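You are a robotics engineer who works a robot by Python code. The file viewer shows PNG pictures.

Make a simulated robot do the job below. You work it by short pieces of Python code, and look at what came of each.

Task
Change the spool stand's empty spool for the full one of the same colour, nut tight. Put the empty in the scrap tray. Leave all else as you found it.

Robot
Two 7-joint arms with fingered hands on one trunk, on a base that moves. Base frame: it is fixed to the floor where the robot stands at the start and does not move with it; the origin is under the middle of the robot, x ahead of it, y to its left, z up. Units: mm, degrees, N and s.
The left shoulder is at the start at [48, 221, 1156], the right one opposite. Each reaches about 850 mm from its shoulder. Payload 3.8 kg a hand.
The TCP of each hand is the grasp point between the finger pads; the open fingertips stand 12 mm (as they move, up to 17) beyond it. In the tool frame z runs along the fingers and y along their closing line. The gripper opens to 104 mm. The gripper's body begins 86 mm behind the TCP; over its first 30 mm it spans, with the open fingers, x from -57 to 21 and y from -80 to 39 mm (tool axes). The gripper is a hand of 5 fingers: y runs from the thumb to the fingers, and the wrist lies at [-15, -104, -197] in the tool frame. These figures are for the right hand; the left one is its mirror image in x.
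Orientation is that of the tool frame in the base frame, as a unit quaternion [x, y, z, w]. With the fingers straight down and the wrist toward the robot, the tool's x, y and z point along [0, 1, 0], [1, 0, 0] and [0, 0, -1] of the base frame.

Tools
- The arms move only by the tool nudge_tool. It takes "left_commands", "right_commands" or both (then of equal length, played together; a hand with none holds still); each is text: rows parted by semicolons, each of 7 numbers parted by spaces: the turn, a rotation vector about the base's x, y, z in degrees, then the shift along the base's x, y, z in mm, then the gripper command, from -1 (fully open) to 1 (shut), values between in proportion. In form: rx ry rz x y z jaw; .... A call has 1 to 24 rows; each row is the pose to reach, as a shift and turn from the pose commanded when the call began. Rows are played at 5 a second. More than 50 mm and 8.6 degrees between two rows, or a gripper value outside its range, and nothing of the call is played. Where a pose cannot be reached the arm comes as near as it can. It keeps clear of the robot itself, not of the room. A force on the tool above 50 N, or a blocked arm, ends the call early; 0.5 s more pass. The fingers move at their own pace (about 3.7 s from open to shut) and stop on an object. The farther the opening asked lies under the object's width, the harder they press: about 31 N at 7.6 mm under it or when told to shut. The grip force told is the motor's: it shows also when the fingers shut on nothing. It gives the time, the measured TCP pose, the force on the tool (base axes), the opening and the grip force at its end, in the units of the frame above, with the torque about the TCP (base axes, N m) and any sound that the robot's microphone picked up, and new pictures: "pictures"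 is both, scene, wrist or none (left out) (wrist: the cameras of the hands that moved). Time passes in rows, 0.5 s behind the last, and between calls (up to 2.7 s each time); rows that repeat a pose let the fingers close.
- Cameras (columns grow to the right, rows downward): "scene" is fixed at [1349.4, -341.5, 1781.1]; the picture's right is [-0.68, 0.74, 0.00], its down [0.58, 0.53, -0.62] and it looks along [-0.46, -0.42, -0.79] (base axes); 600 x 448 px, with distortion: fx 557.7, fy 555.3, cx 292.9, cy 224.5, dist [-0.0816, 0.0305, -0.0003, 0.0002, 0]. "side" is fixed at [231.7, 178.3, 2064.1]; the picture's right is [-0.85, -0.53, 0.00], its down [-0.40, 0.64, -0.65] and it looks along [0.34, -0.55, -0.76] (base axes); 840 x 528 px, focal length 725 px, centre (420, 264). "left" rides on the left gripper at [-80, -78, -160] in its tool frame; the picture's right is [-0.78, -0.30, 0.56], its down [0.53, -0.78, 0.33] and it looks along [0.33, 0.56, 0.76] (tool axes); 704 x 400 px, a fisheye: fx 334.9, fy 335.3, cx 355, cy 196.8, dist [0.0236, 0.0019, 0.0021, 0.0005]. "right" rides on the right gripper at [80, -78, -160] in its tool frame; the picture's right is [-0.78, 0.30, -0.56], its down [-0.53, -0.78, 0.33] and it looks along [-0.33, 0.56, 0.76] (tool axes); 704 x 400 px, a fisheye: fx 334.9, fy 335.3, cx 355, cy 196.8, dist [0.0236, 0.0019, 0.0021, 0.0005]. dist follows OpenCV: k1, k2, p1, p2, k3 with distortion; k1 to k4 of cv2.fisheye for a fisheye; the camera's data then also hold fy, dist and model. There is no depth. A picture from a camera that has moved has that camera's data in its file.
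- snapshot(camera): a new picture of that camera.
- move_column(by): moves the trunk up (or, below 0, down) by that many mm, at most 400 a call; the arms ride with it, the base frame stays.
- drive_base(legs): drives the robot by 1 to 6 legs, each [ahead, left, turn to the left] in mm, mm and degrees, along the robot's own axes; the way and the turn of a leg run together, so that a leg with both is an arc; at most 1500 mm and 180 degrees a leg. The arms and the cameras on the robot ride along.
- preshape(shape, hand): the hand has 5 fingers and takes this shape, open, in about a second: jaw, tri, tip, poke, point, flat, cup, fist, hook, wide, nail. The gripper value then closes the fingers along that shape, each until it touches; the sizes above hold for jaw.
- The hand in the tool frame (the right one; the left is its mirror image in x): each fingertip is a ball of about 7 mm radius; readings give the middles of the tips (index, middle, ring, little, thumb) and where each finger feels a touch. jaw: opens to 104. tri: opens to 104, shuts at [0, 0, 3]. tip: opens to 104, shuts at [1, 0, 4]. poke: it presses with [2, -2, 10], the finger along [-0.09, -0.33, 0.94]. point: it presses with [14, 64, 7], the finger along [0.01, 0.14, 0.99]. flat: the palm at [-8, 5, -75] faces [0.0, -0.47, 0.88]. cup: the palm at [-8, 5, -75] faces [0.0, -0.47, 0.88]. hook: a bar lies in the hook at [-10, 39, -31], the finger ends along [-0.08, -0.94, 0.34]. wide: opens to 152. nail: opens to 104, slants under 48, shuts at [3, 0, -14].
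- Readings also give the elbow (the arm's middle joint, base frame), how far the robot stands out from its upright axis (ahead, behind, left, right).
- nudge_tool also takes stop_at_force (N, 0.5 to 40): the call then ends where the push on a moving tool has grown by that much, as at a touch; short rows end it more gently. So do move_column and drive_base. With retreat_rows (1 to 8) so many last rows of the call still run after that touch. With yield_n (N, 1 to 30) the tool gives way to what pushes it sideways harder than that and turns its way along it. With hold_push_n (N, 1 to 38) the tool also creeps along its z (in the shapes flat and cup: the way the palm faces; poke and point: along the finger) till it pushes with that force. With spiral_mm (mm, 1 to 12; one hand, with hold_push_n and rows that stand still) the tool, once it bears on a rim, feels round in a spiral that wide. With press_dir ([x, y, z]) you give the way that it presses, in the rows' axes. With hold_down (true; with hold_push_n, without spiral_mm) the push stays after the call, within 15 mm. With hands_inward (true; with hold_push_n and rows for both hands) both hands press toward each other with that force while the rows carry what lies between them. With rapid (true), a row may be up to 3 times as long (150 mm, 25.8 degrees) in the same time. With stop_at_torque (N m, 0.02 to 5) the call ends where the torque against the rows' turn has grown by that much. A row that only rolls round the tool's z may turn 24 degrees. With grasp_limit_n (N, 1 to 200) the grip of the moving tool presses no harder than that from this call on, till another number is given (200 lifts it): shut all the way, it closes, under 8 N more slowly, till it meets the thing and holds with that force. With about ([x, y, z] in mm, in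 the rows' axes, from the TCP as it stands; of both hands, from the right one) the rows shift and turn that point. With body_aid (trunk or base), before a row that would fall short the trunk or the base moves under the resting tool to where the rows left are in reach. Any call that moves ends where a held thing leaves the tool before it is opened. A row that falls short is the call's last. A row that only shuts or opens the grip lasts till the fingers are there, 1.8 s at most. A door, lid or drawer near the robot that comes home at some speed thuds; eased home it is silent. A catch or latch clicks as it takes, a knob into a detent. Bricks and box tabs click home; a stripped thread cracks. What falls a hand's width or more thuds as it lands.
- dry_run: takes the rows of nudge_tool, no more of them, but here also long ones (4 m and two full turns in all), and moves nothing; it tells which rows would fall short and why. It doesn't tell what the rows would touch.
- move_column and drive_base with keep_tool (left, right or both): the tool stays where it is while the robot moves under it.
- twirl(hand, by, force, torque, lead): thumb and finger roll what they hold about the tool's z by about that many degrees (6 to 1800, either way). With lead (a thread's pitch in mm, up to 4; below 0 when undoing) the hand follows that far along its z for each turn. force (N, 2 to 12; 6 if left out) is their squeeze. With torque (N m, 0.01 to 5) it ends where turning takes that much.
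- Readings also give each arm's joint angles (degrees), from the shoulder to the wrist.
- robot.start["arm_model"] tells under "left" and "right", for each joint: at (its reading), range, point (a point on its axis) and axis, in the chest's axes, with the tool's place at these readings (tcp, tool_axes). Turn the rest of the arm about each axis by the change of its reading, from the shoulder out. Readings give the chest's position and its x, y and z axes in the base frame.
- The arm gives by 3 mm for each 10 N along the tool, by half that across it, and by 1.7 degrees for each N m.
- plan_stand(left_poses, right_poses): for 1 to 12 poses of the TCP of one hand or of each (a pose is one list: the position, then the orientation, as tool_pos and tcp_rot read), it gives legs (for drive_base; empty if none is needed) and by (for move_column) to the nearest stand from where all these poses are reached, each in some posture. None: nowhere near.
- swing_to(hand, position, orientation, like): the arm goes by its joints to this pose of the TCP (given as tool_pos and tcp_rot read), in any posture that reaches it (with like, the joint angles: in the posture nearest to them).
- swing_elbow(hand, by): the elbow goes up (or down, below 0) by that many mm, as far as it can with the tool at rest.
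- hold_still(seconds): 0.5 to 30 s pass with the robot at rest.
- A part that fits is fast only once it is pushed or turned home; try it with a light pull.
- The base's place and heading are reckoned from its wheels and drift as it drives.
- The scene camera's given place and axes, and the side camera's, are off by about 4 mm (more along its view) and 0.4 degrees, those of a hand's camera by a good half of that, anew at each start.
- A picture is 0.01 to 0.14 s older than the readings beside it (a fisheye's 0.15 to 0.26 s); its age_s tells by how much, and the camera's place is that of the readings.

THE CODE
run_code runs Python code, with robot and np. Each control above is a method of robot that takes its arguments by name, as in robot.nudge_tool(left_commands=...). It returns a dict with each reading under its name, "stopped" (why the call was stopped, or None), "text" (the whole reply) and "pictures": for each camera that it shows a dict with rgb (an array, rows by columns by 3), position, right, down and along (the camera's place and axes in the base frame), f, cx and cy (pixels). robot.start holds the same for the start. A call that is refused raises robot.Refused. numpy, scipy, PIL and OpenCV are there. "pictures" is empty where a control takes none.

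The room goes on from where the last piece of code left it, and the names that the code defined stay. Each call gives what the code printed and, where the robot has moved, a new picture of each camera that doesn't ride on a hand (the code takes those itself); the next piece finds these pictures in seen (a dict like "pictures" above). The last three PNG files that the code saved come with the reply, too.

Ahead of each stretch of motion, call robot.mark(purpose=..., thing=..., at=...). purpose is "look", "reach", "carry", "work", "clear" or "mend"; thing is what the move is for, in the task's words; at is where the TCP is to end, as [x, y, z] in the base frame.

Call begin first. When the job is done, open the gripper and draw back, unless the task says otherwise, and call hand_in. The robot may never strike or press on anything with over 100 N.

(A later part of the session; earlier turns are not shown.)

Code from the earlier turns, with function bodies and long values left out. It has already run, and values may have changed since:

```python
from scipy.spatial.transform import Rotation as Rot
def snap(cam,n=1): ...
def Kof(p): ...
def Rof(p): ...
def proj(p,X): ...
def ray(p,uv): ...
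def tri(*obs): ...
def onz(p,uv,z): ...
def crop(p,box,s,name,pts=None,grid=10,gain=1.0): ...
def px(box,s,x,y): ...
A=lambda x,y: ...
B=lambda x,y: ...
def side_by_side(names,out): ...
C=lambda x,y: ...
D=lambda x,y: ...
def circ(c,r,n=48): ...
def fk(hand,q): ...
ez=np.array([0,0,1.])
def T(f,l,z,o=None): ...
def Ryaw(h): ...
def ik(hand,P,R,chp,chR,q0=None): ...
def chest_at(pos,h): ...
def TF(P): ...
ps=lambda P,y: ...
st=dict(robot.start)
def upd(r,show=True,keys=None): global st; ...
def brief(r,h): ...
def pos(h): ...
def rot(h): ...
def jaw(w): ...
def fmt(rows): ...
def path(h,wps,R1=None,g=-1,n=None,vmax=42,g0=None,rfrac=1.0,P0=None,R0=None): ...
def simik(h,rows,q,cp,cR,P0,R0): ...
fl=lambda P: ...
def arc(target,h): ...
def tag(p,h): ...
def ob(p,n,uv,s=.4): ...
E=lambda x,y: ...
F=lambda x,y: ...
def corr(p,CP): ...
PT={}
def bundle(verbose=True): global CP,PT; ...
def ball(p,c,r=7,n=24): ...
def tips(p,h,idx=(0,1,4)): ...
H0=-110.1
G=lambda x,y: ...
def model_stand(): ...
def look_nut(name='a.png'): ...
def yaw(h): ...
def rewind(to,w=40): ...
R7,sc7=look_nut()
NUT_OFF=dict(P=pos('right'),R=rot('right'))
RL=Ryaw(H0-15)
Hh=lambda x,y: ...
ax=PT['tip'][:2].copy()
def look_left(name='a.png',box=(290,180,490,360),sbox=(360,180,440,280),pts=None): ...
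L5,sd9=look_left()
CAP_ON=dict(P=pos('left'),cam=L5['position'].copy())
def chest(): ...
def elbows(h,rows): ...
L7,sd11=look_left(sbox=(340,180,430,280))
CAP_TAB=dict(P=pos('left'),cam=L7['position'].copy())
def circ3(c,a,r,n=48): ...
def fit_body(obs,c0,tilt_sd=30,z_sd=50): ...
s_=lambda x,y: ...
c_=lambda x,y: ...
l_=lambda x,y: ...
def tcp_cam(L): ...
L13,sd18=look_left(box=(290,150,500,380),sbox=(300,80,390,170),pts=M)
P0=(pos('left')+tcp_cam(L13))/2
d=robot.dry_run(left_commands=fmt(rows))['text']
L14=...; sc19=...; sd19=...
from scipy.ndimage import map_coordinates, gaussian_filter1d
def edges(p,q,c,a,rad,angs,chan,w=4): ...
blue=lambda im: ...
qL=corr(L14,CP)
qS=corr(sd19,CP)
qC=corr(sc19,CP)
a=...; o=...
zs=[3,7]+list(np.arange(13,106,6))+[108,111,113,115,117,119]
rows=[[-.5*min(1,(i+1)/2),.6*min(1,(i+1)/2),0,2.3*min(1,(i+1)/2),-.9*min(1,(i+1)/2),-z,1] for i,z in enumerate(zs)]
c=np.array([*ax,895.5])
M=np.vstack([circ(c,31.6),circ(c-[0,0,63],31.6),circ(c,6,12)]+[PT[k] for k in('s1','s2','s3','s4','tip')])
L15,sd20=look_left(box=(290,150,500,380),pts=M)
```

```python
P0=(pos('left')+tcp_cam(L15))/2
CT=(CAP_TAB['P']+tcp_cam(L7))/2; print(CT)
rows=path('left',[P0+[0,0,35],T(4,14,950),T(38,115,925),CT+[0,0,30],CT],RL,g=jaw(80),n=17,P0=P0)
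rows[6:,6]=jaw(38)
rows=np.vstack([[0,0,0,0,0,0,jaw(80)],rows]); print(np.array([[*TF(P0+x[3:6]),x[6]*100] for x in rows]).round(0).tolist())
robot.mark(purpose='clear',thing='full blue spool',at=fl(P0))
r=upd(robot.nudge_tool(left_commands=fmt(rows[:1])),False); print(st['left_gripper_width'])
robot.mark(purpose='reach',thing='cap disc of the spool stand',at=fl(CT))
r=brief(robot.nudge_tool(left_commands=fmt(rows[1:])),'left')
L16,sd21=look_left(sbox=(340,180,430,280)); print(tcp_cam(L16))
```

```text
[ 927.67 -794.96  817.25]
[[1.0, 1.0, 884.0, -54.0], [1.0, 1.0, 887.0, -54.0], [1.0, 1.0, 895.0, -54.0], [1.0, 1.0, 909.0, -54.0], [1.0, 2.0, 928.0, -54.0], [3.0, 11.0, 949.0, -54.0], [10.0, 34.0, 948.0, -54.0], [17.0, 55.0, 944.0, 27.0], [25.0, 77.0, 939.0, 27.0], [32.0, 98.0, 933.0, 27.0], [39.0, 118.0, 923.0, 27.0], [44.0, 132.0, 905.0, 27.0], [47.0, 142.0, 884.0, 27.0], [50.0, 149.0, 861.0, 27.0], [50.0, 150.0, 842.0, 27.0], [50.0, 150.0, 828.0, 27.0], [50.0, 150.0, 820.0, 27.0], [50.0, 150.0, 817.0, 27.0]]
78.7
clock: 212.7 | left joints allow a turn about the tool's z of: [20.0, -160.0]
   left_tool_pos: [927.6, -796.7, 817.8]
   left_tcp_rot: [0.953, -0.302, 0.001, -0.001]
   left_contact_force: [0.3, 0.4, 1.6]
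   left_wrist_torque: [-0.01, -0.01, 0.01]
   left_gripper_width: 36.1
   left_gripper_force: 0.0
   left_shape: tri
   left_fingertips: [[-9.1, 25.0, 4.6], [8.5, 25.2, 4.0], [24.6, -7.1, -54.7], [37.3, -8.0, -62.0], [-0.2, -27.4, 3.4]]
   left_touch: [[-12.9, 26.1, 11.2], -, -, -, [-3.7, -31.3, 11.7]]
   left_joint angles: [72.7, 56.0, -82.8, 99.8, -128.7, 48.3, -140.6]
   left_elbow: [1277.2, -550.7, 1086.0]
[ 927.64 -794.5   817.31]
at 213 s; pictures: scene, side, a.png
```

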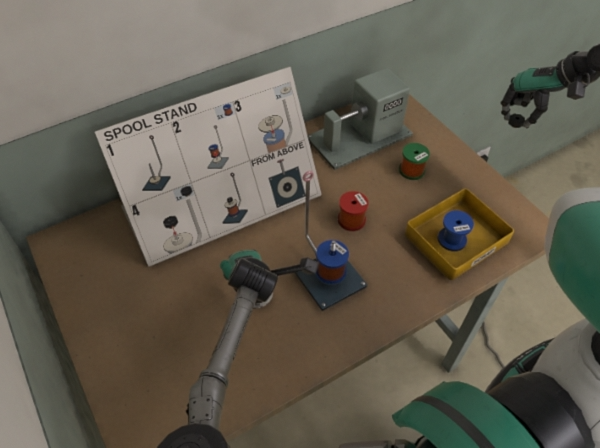

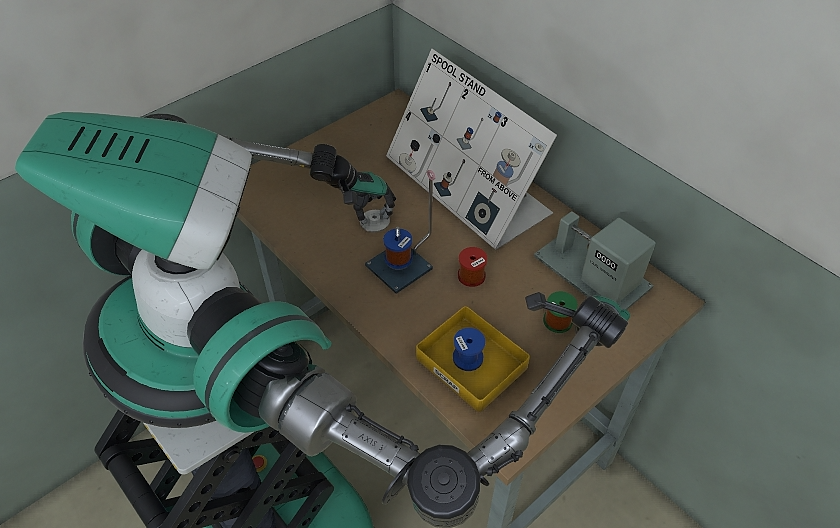

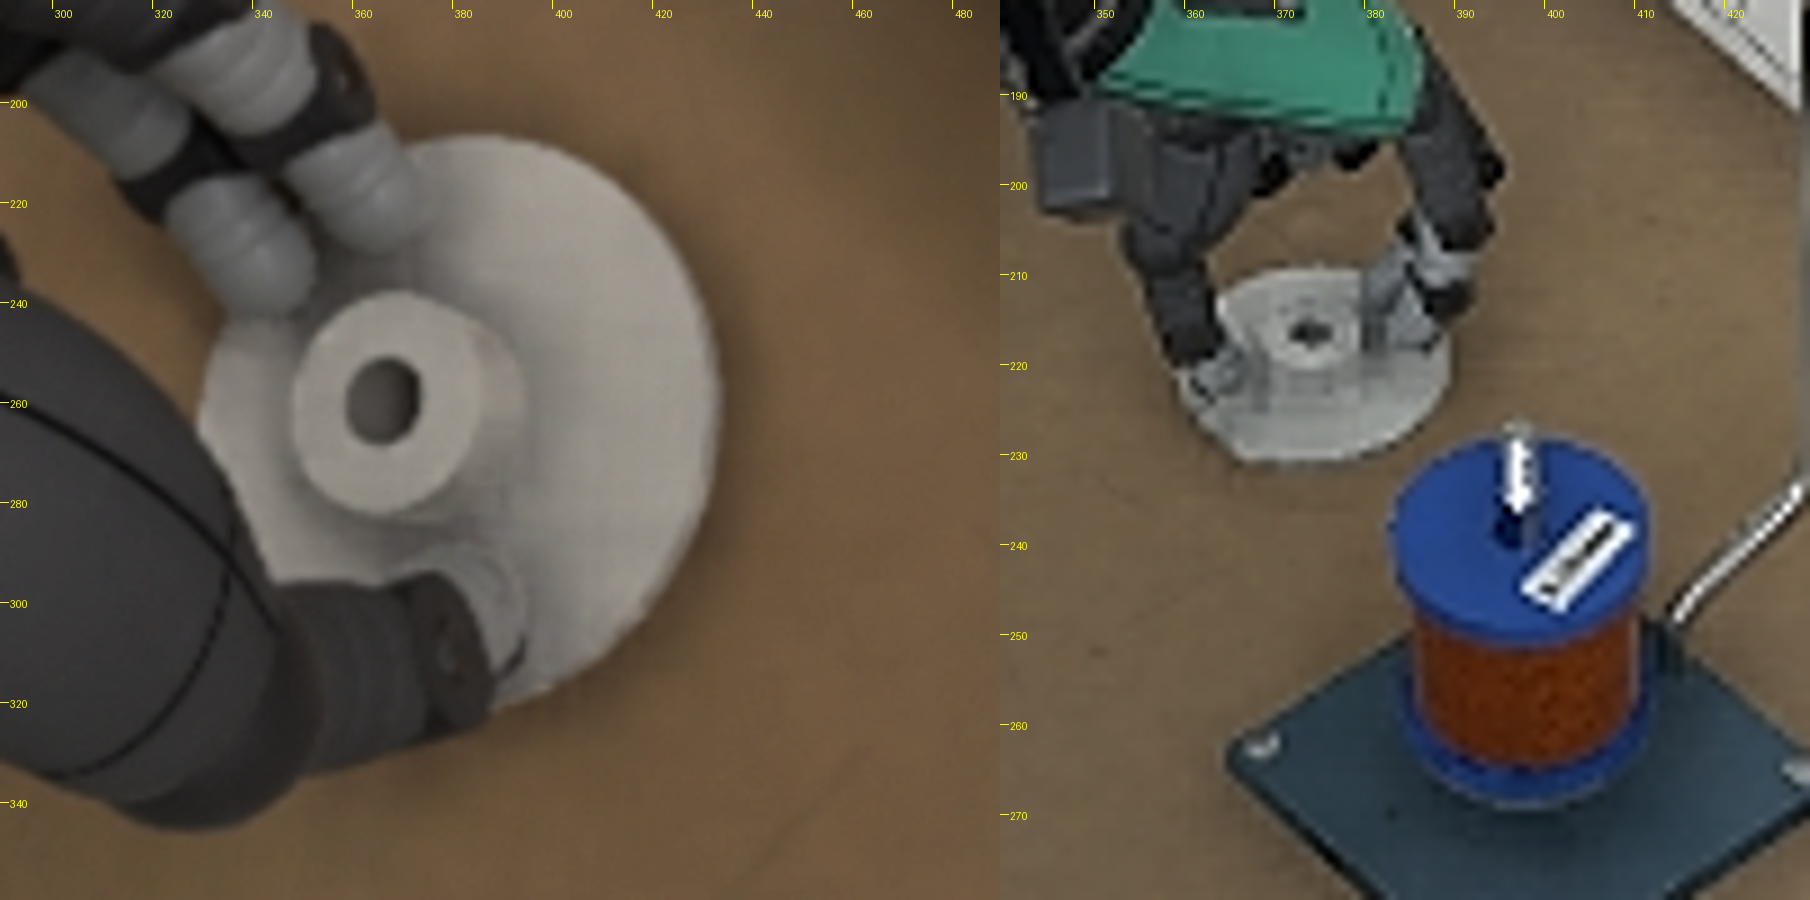

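```python
r=brief(robot.nudge_tool(left_commands=fmt([[0,0,0,0,0,.7,jaw(30)],[0,0,0,0,0,.7,1]]),grasp_limit_n=10),'left')
L17=tag(snap('left',3),'left')
if 14<st['left_gripper_width']<22 and st['left_gripper_force']>7:
    P0=(pos('left')+tcp_cam(L17))/2; C1=(CAP_ON['P']+tcp_cam(L5))/2; print(P0,C1)
    rows=path('left',[P0+[0,0,35],T(42,130,925),T(10,40,972),[C1[0],C1[1],959]],RL,g=1,n=14,P0=P0)
    robot.mark(purpose='carry',thing='cap disc of the spool stand',at=fl(C1))
    r=brief(robot.nudge_tool(left_commands=fmt(rows)),'left')
    c=np.array([*ax,pos('left')[2]]); M=np.vstack([circ(c,12,24),circ(c,5,12),circ(c-[0,0,15],36.5)]+[PT[k] for k in('s1','s2','s3','s4','tip')])
    L18,sd22=look_left(box=(310,180,540,380),sbox=(360,185,440,275),pts=M); print(tcp_cam(L18))
```

```text
clock: 214.7 | left joints allow a turn about the tool's z of: [20.0, -160.0]
   left_tool_pos: [927.9, -796.2, 817.8]
   left_tcp_rot: [0.953, -0.302, 0.001, 0.0]
   left_contact_force: [-0.8, -1.4, 3.1]
   left_wrist_torque: [-0.01, 0.03, 0.01]
   left_gripper_width: 22.5
   left_gripper_force: 9.7
   left_shape: tri
   left_fingertips: [[-9.8, 18.5, 3.8], [9.1, 17.9, 3.6], [24.9, -4.5, -65.4], [36.9, -5.0, -70.3], [-0.2, -14.4, 2.7]]
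   left_touch: [[-6.4, 15.6, 5.7], [6.3, 13.4, 3.3], -, -, [-1.1, -8.6, 2.5]]
   left_joint angles: [72.6, 56.2, -82.8, 100.0, -128.8, 48.2, -140.5]
   left_elbow: [1277.6, -554.2, 1085.7]
at 215 s; pictures: scene, side
```

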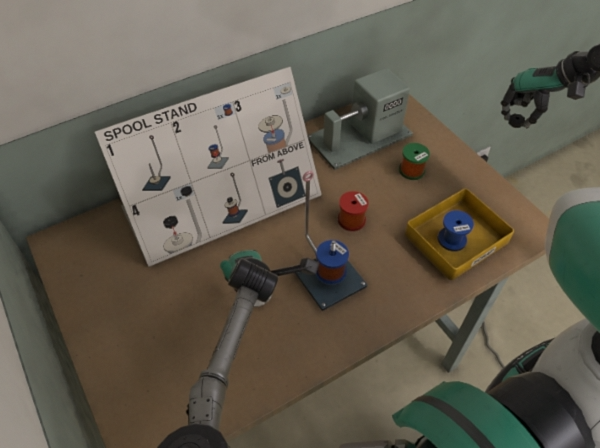

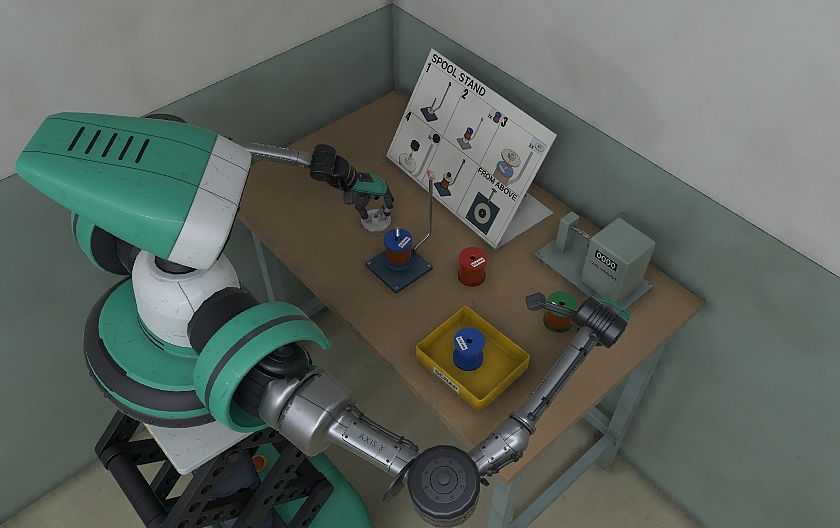

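```python
P0=(pos('left')+tcp_cam(L17))/2; C1=(CAP_ON['P']+tcp_cam(L5))/2-RL.apply([0,2,0]); print(P0,C1)
rows=path('left',[P0+[0,0,35],T(42,130,925),T(10,40,972),[C1[0],C1[1],959]],RL,g=1,n=14,P0=P0)
robot.mark(purpose='carry',thing='cap disc of the spool stand',at=fl(C1))
r=brief(robot.nudge_tool(left_commands=fmt(rows)),'left')
c=np.array([*ax,pos('left')[2]]); M=np.vstack([circ(c,12,24),circ(c,5,12),circ(c-[0,0,15],36.5)]+[PT[k] for k in('s1','s2','s3','s4','tip')])
L18,sd22=look_left(box=(310,180,540,380),sbox=(360,185,440,275),pts=M); print(tcp_cam(L18))
crop(L17,(290,180,490,360),4.5,'b.png',gain=1.6,grid=20); crop(L18,(290,180,490,360),4.5,'c.png',gain=1.6,grid=20); side_by_side(['b.png','c.png'],'b.png')
```

```text
[ 928.42 -795.35  817.4 ] [ 805.77 -694.87  913.6 ]
clock: 217.9 | left joints allow a turn about the tool's z of: [30.0, -320.0]
   left_tool_pos: [804.5, -693.7, 956.9]
   left_tcp_rot: [0.953, -0.302, 0.001, -0.002]
   left_contact_force: [-0.1, -0.3, 0.1]
   left_wrist_torque: [-0.01, 0.0, 0.02]
   left_gripper_width: 21.1
   left_gripper_force: 10.1
   left_shape: tri
   left_fingertips: [[-9.8, 18.5, 3.8], [9.1, 17.9, 3.6], [24.9, -4.5, -65.4], [36.8, -5.3, -70.7], [-1.5, -14.3, 2.2]]
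   left_touch: [[-6.8, 14.9, 4.4], [5.6, 12.8, 3.3], -, -, [-0.6, -10.4, 2.0]]
   left_joint angles: [87.0, 41.5, -79.4, 114.0, -126.4, 76.0, -121.9]
   left_elbow: [1202.9, -592.0, 1118.7]
[ 804.94 -693.09  957.71]
at 218 s; pictures: scene, side, a.png, b.png
```

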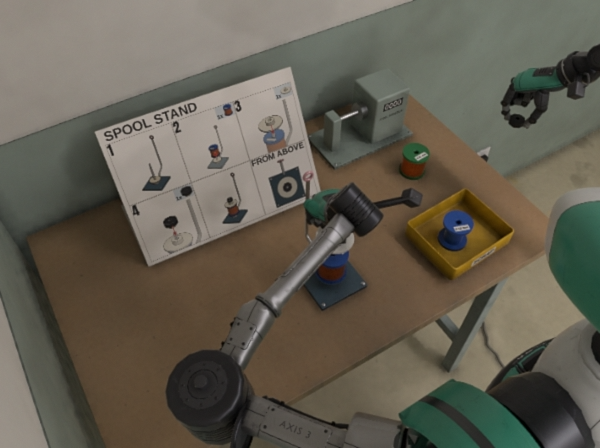

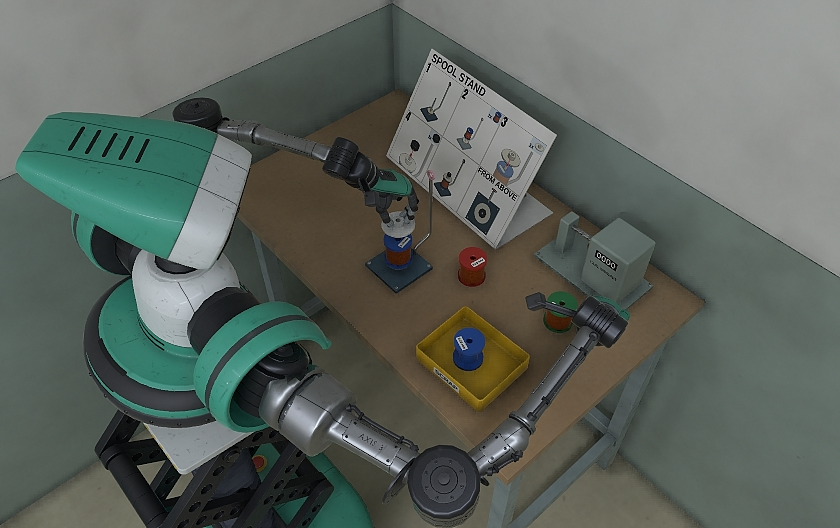

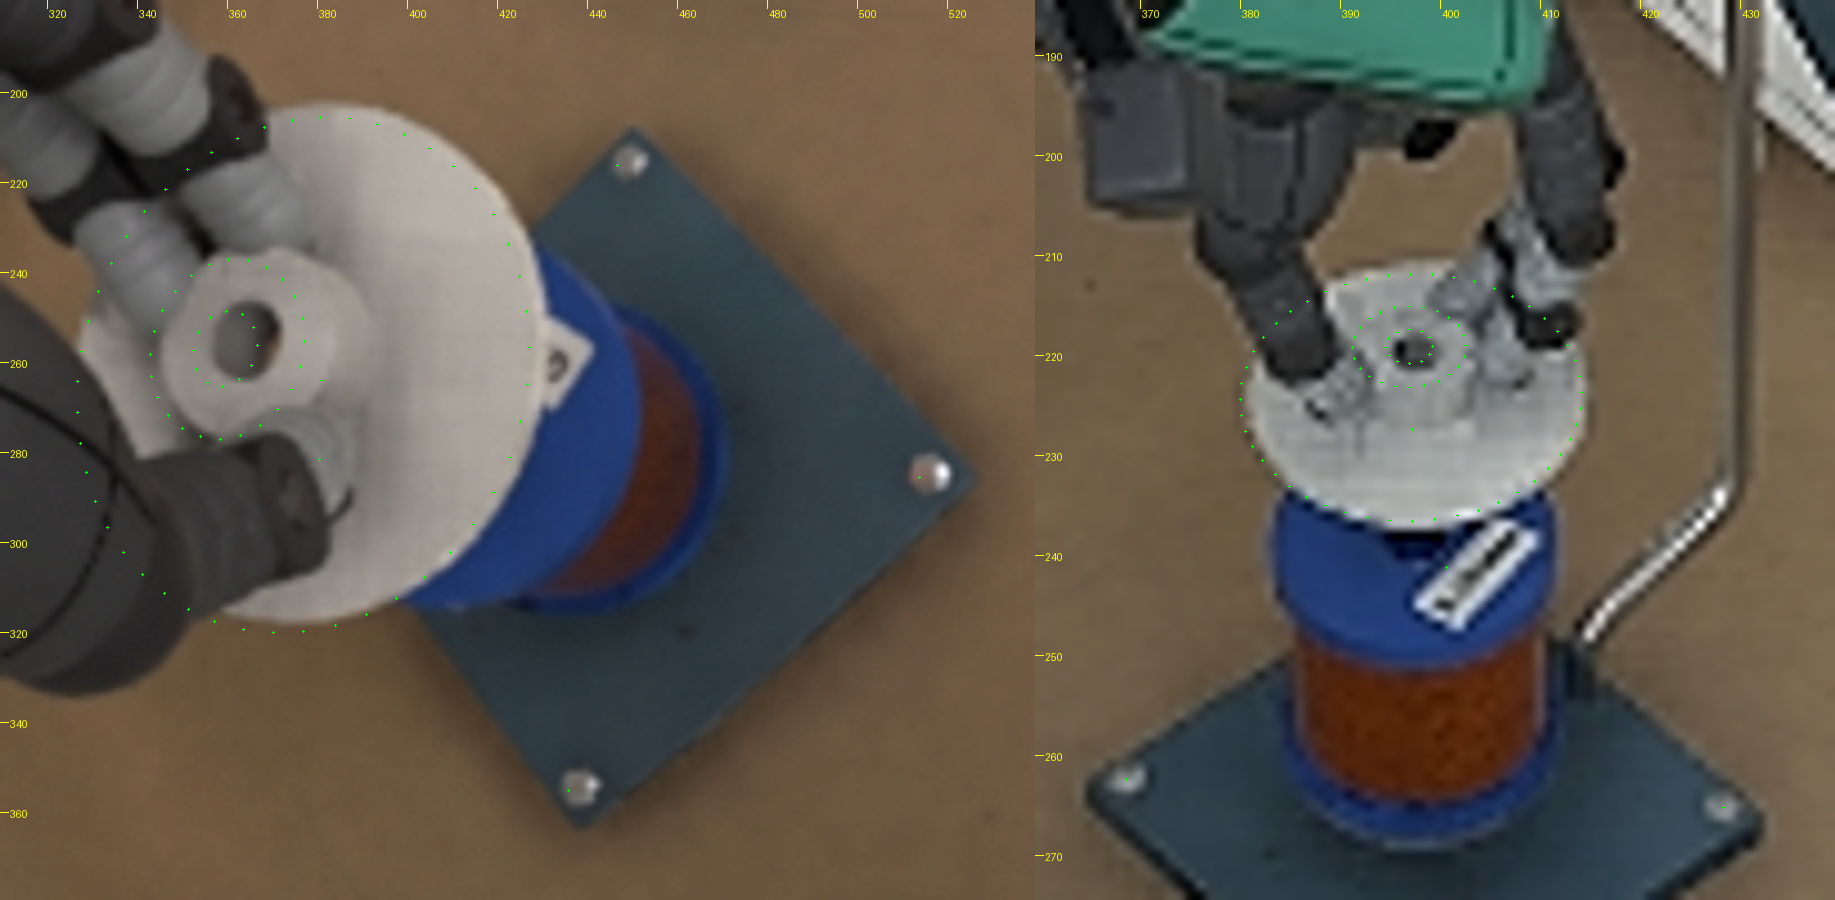

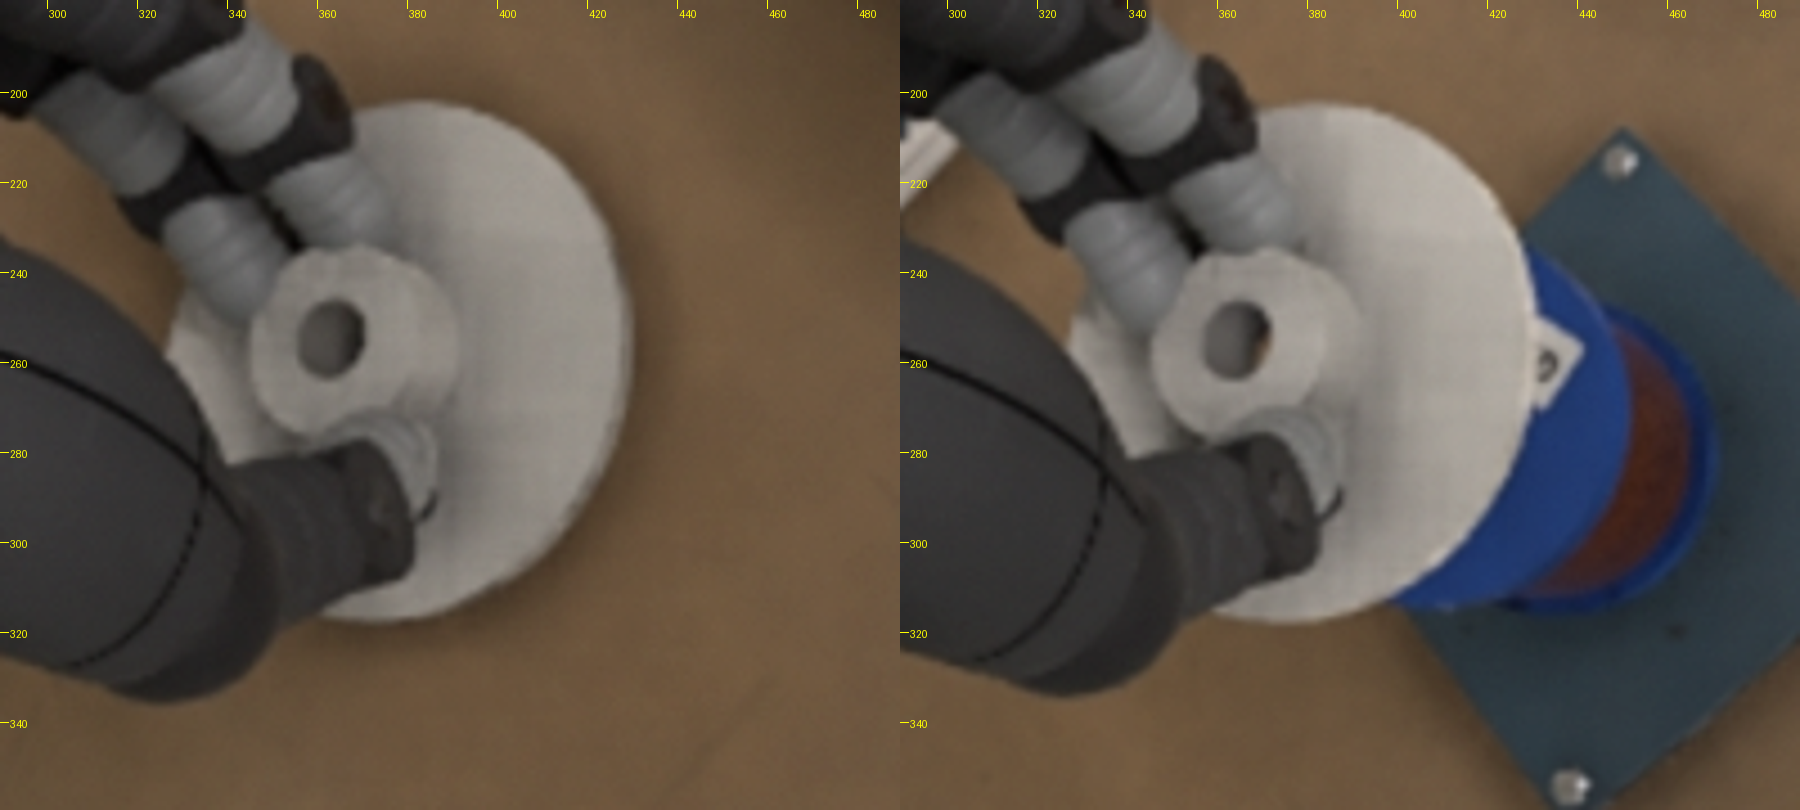

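```python
zs=[2,5,8,12,16,21,26,31,35,38,41,43,45,47,49]
rows=[[0,0,0,.8,-.1,-z,1] for z in zs]
r=brief(robot.nudge_tool(left_commands=fmt(rows),stop_at_force=4),'left')
c=np.array([*ax,913.3]); M=np.vstack([circ(c,12,24),circ(c,5,12),circ(c-[0,0,14.3],36.5)]+[PT[k] for k in('s1','s2','s3','s4','tip')])
L19,sd23=look_left(pts=M); print(tcp_cam(L19))
R9=tag(snap('right',6),'right')
crop(R7,(290,210,390,320),8,'b.png',gain=3); crop(R9,(290,210,390,320),8,'c.png',gain=3); side_by_side(['b.png','c.png'],'b.png')
```

```text
clock: 221.7 | left joints allow a turn about the tool's z of: [30.0, -320.0] | stopped in row 15 (left hand): the force on the tool changed by as much as was asked; the commanded pose now lies on the row's line, as far along as the tool got
   left_tool_pos: [806.9, -695.1, 912.4]
   left_tcp_rot: [0.953, -0.302, 0.001, -0.001]
   left_contact_force: [-0.1, -0.3, 2.2]
   left_wrist_torque: [0.0, -0.02, 0.0]
   left_gripper_width: 21.9
   left_gripper_force: 9.9
   left_shape: tri
   left_fingertips: [[-7.3, 19.5, 4.2], [9.1, 17.9, 3.6], [24.9, -4.5, -65.4], [36.8, -5.3, -70.7], [-1.5, -14.3, 2.2]]
   left_touch: [[-5.8, 14.5, 4.1], [6.3, 13.7, 3.3], -, -, [-1.1, -10.2, 0.7]]
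   left_joint angles: [82.9, 41.9, -82.4, 113.5, -131.8, 71.8, -120.4]
   left_elbow: [1209.0, -590.3, 1105.4]
[ 807.94 -693.2   915.01]
at 222 s; pictures: scene, side, a.png, b.png
```

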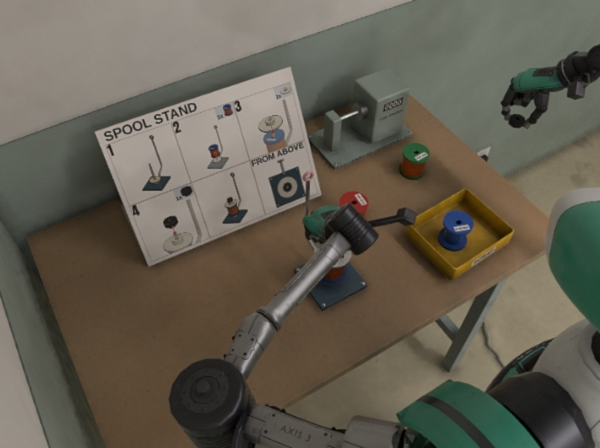

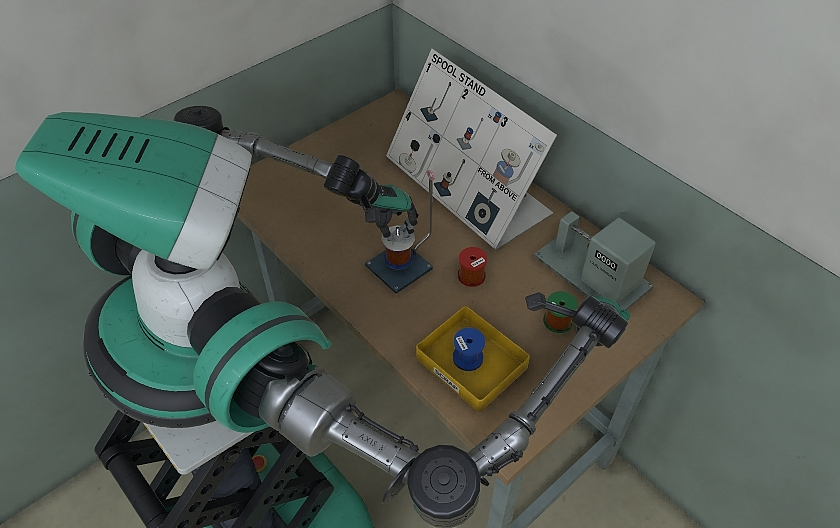

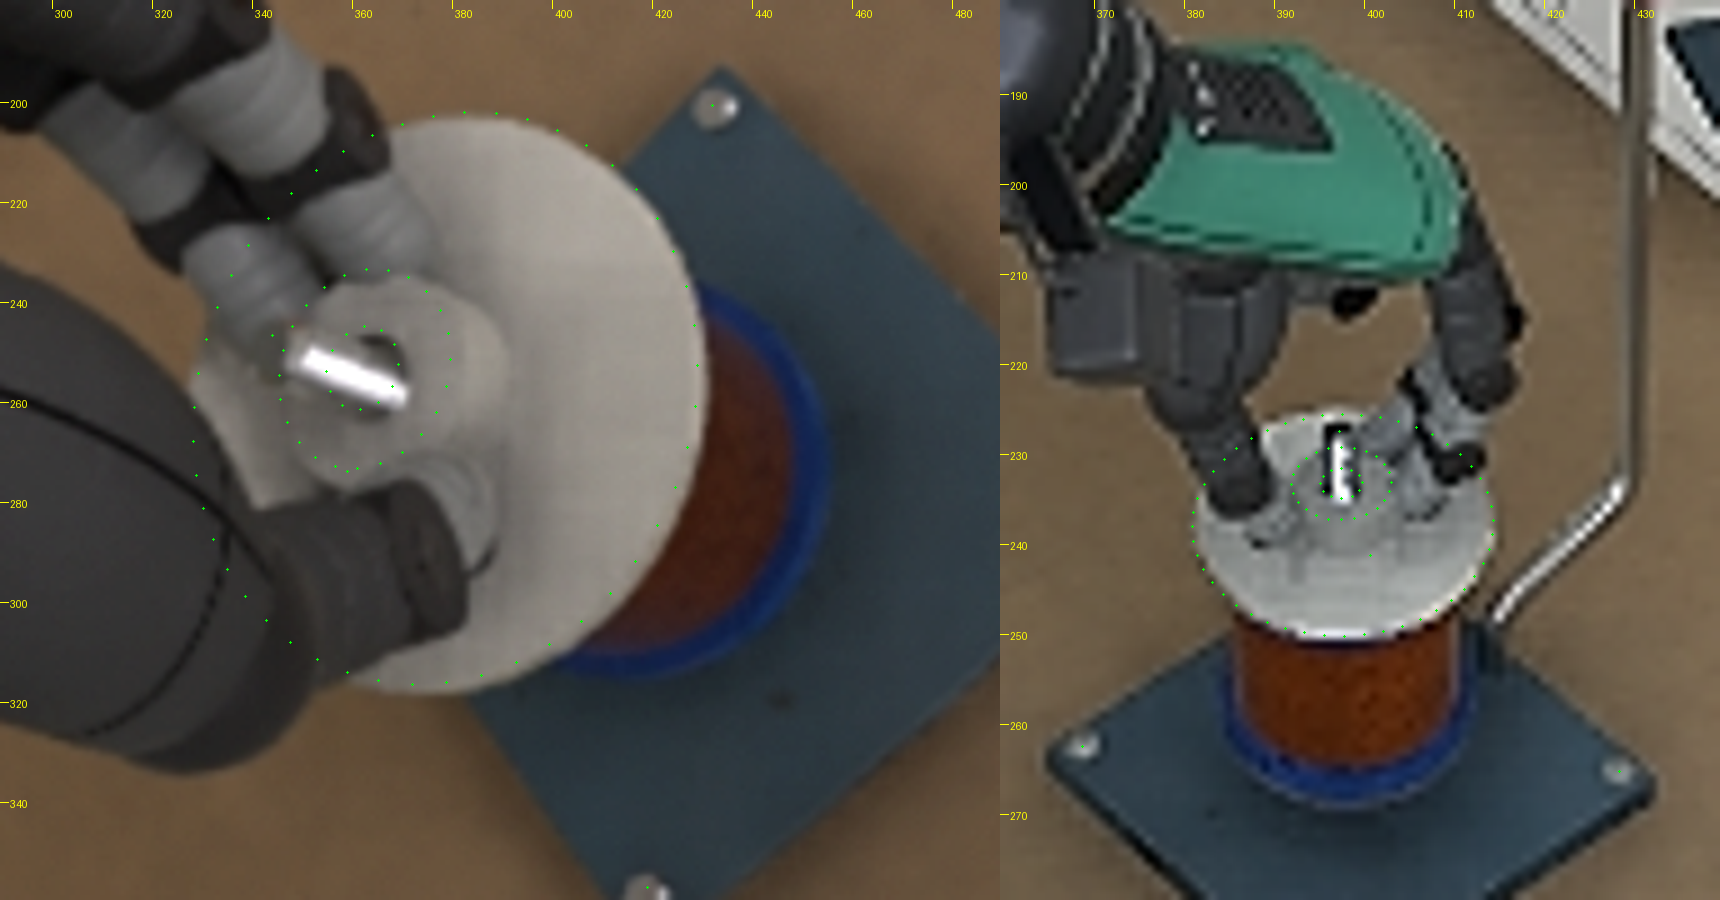

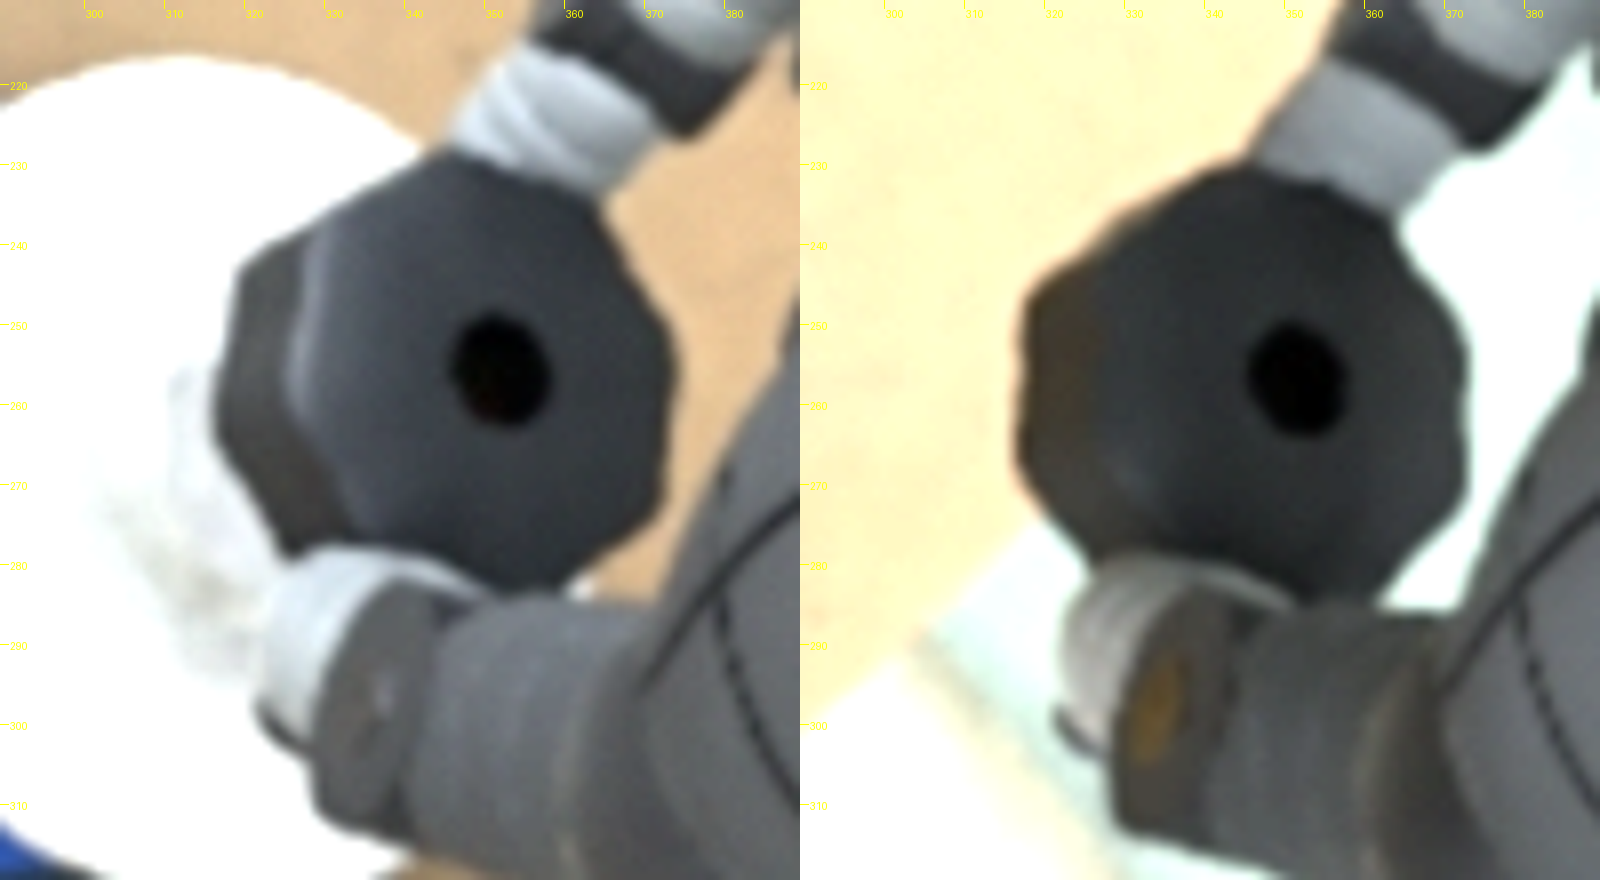

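```python
def tcp_camR(R): return R['position']-R['R']@np.array([81.0,-78.3,-160.0])
N1=(NUT_OFF['P']+tcp_camR(R7))/2; print(N1,NUT_OFF['P'],tcp_camR(R7))
PL=(pos('left')+tcp_cam(L19))/2; PR=(pos('right')+tcp_camR(R9))/2
RT=Ryaw(H0+130)
rl=path('left',[PL+[0,0,40],T(6,60,990),T(45,240,1010)],Ryaw(H0-12),g=jaw(56),n=11,P0=PL); elbows('left',rl)
rl[6:,6]=-1
rl=np.vstack([rl]+[rl[-1:]]*13)
rr=path('right',[T(-25,-70,990),T(-3,-8,975),[N1[0],N1[1],954]],RT,g=1,n=24,P0=PR)
print([round(float(np.linalg.norm(PL+a[3:6]-PR-b[3:6]))) for a,b in zip(rl,rr)])
print('ring in tool',[((Rot.from_rotvec(b[:3],degrees=True)*rot('right')).inv().apply(PT['ring']-PR-b[3:6])).round(0).tolist() for b in rr[-8:]])
d=robot.dry_run(left_commands=fmt(rl),right_commands=fmt(rr))['text']; print(d)
```

```text
[ 805.63 -695.64  939.73] [ 805.  -695.6  939.7] [ 806.26 -695.69  939.77]
max elbow l 430.32441339866585 last [  88.   69.  -72.  104. -105.   66. -157.] [-338.  430. 1148.]
[488, 479, 475, 489, 503, 513, 521, 529, 534, 526, 506, 478, 450, 423, 395, 367, 340, 312, 287, 267, 254, 250, 250, 250]
ring in tool [[-142.0, 53.0, -36.0], [-134.0, 13.0, -38.0], [-116.0, -17.0, -42.0], [-97.0, -37.0, -47.0], [-83.0, -51.0, -54.0], [-77.0, -58.0, -65.0], [-74.0, -61.0, -71.0], [-73.0, -63.0, -74.0]]
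every row is in reach
left fingertips at the last pose, as now bent (base frame): [[996.0, -833.0, 1005.0], [1011.0, -841.0, 1006.0], [1037.0, -831.0, 1074.0], [1047.0, -837.0, 1080.0], [1020.0, -808.0, 1007.0]]
right fingertips at the last pose, as now bent (base frame): [[824.0, -690.0, 951.0], [807.0, -704.0, 1013.0], [811.0, -721.0, 1021.0], [814.0, -733.0, 1026.0], [786.0, -704.0, 952.0]]
at 222 s; pictures: scene, side
```

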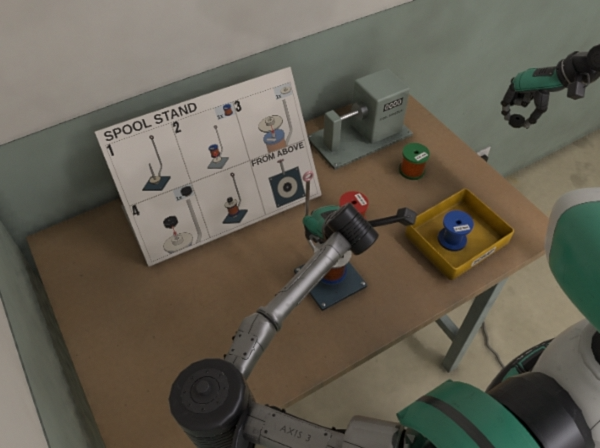

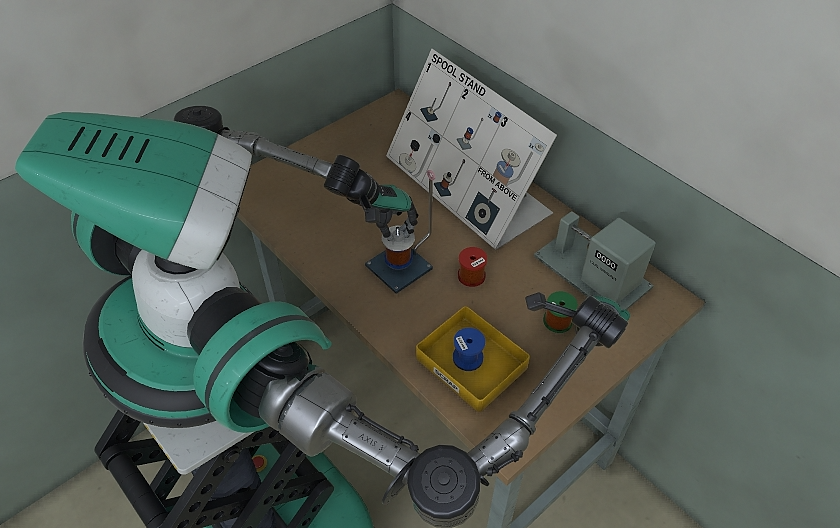

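```python
robot.mark(purpose='clear',thing='cap disc of the spool stand',at=fl(T(45,240,1010)))
r=upd(robot.nudge_tool(left_commands=fmt([[0,0,0,0,0,0,jaw(36)]])),False); print(st['left_gripper_width'],st['left_gripper_force'])
if st['left_gripper_width']>28:
    robot.mark(purpose='carry',thing='nut',at=fl([N1[0],N1[1],934]))
    r=brief(robot.nudge_tool(left_commands=fmt(rl),right_commands=fmt(rr)),'right'); print(st['left_tool_pos'],st['left_contact_force'],TF(st['left_elbow']))
    def look3():
        R=tag(snap('right',6),'right'); L=tag(snap('left',6),'left'); sd=snap('side',8); sd['hand']='side'
        z=(pos('right')[2]+tcp_camR(R)[2])/2+3.5
        M=np.vstack([circ([*ax,z],4,10),circ([*ax,z],16,24),circ([*ax,899],36.5)]+[PT[k] for k in('s1','s2','s3','s4','tip')])
        crop(R,(190,190,400,370),5,'a.png',gain=1.9,grid=20,pts=proj(corr(R,CP),M))
        crop(sd,(372,200,422,260),15,'b.png',gain=1.7,pts=proj(corr(sd,CP),M)); side_by_side(['a.png','b.png'],'a.png')
        u=proj(corr(L,CP),PT['tip'])[0].astype(int)
        crop(L,(u[0]-65,u[1]-55,u[0]+45,u[1]+75),8,'b.png',gain=2.2,pts=proj(corr(L,CP),M))
        print('tcp cam',tcp_camR(R)); return R,L,sd
    R10,L20,sd24=look3()
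```

```text
34.7 0.0
clock: 228.7 | left joints allow a turn about the tool's z of: [10.0, -170.0] | right joints allow a turn about the tool's z of: [230.0, -30.0]
   right_tool_pos: [805.7, -695.8, 953.7]
   right_tcp_rot: [0.574, 0.819, 0.0, 0.001]
   right_contact_force: [0.5, 0.2, -0.5]
   right_wrist_torque: [-0.03, 0.03, -0.03]
   right_gripper_width: 23.9
   right_gripper_force: 7.8
   right_shape: tip
   right_fingertips: [[0.0, 19.3, 4.1], [-7.7, -2.1, -57.4], [-24.9, -3.2, -65.6], [-36.2, -5.6, -70.9], [0.7, -22.3, 3.4]]
   right_touch: [[0.1, 14.7, 4.3], -, -, -, [-1.1, -17.5, 3.1]]
   right_joint angles: [84.3, 5.9, -65.6, 54.6, 102.8, -95.8, -80.6]
   right_elbow: [605.6, -438.5, 1102.1]
[1013.8, -821.3, 1008.1] [0.2, 0.0, 0.3] [-336.28  430.78 1145.9 ]
tcp cam [ 805.9  -695.81  954.02]
at 229 s; pictures: scene, side, a.png, b.png
```

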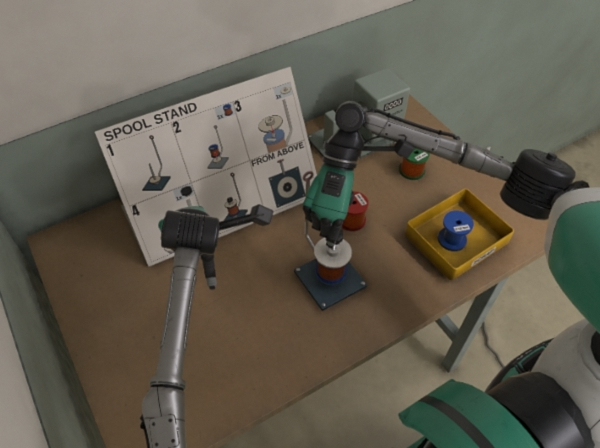

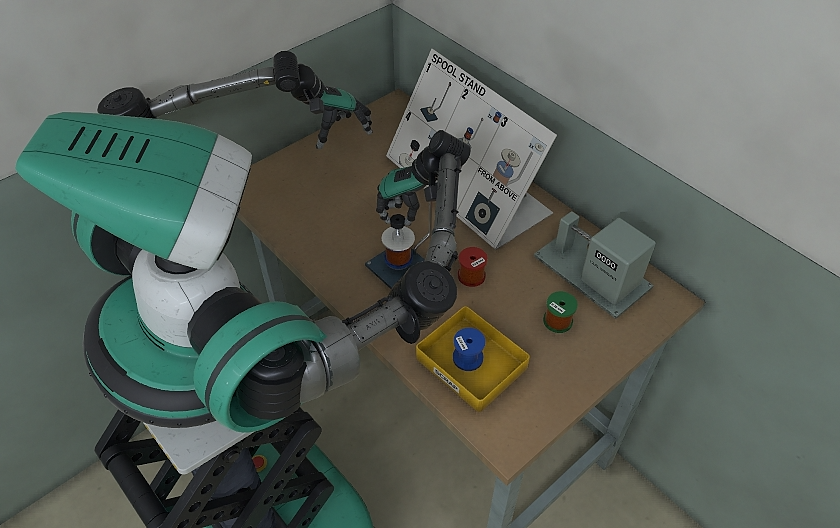

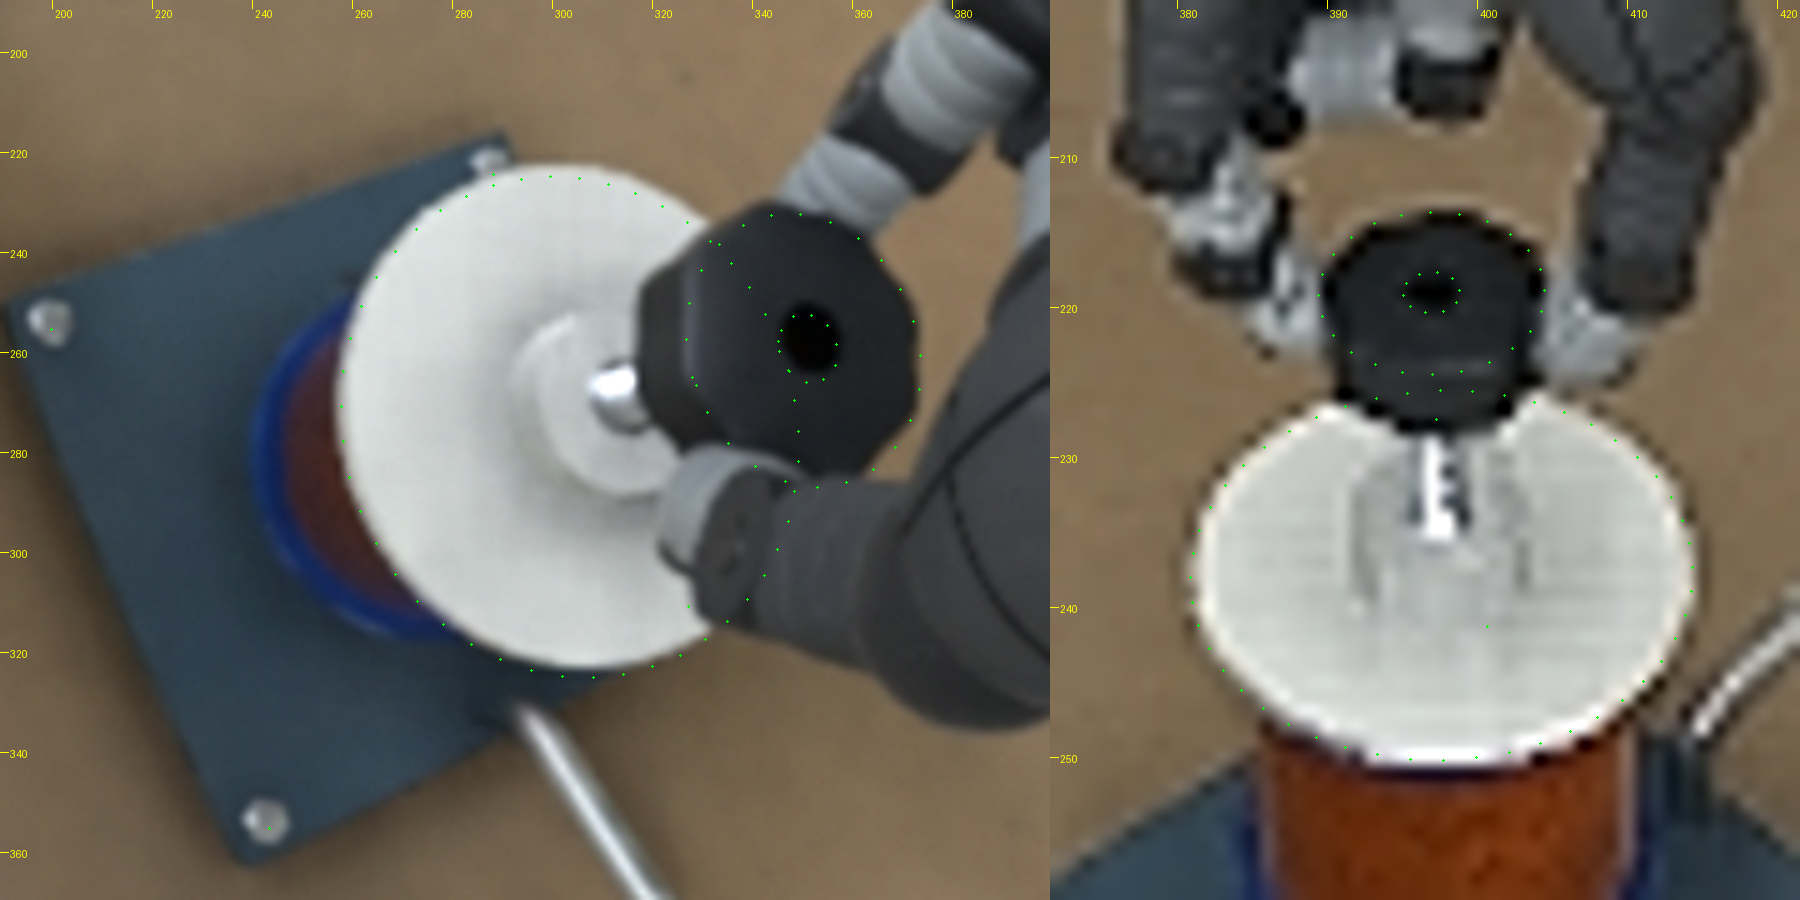

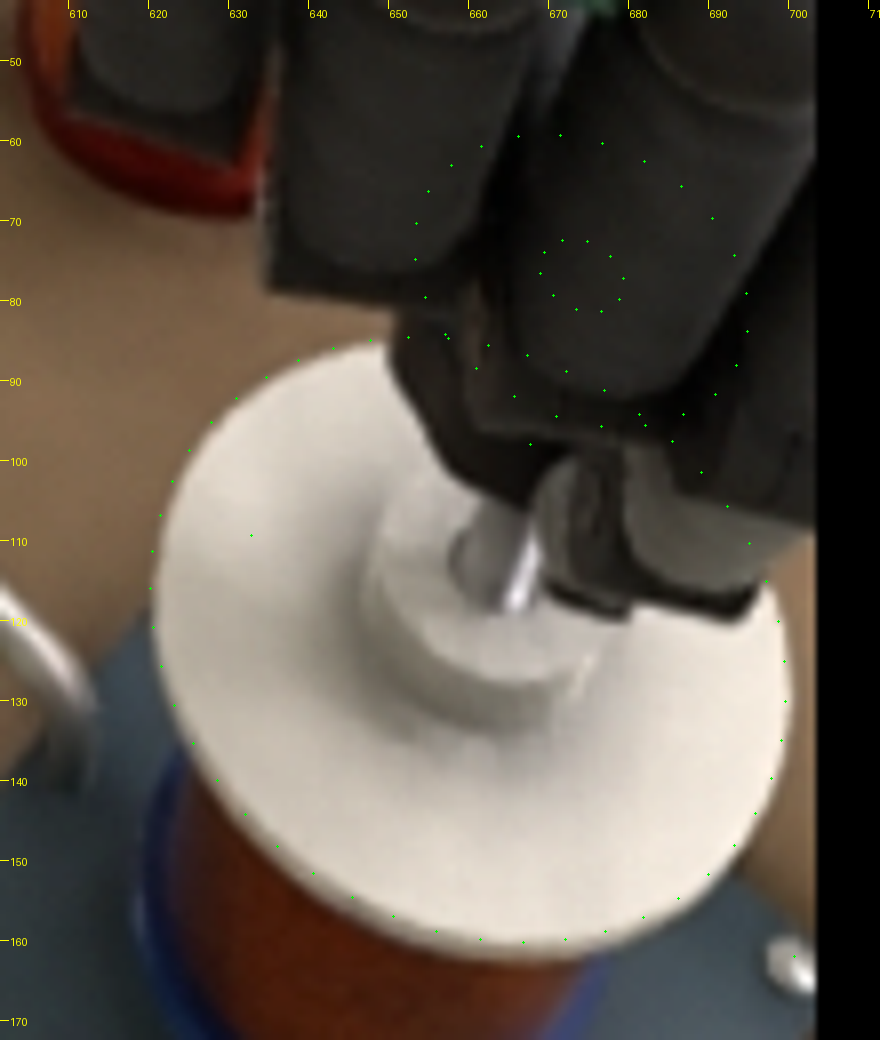

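```python
dx=RT.apply([.3,0,0])
rows=[[0,0,0,dx[0],dx[1],-z,1] for z in np.arange(2,26.1,2)]
r=brief(robot.nudge_tool(right_commands=fmt(rows),stop_at_force=2.5),'right')
R11,L21,sd25=look3()
```

```text
clock: 231.7 | right joints allow a turn about the tool's z of: [240.0, -30.0] | stopped in row 13 (right hand): the force on the tool changed by as much as was asked; the commanded pose now lies on the row's line, as far along as the tool got
   right_tool_pos: [805.8, -696.3, 933.9]
   right_tcp_rot: [0.574, 0.819, 0.0, 0.002]
   right_contact_force: [-0.4, 0.6, 0.8]
   right_wrist_torque: [0.02, -0.04, -0.01]
   right_gripper_width: 24.0
   right_gripper_force: 7.9
   right_shape: tip
   right_fingertips: [[0.0, 18.9, 3.7], [-7.7, -2.1, -57.4], [-24.9, -3.2, -65.6], [-36.2, -5.6, -70.9], [1.3, -23.4, 2.6]]
   right_touch: [[0.8, 13.9, 4.8], -, -, -, [0.4, -17.0, 3.0]]
   right_joint angles: [82.3, 5.8, -65.9, 54.4, 101.6, -94.5, -81.8]
   right_elbow: [606.7, -434.9, 1094.7]
tcp cam [ 807.86 -696.29  933.35]
at 232 s; pictures: scene, side, a.png, b.png
```

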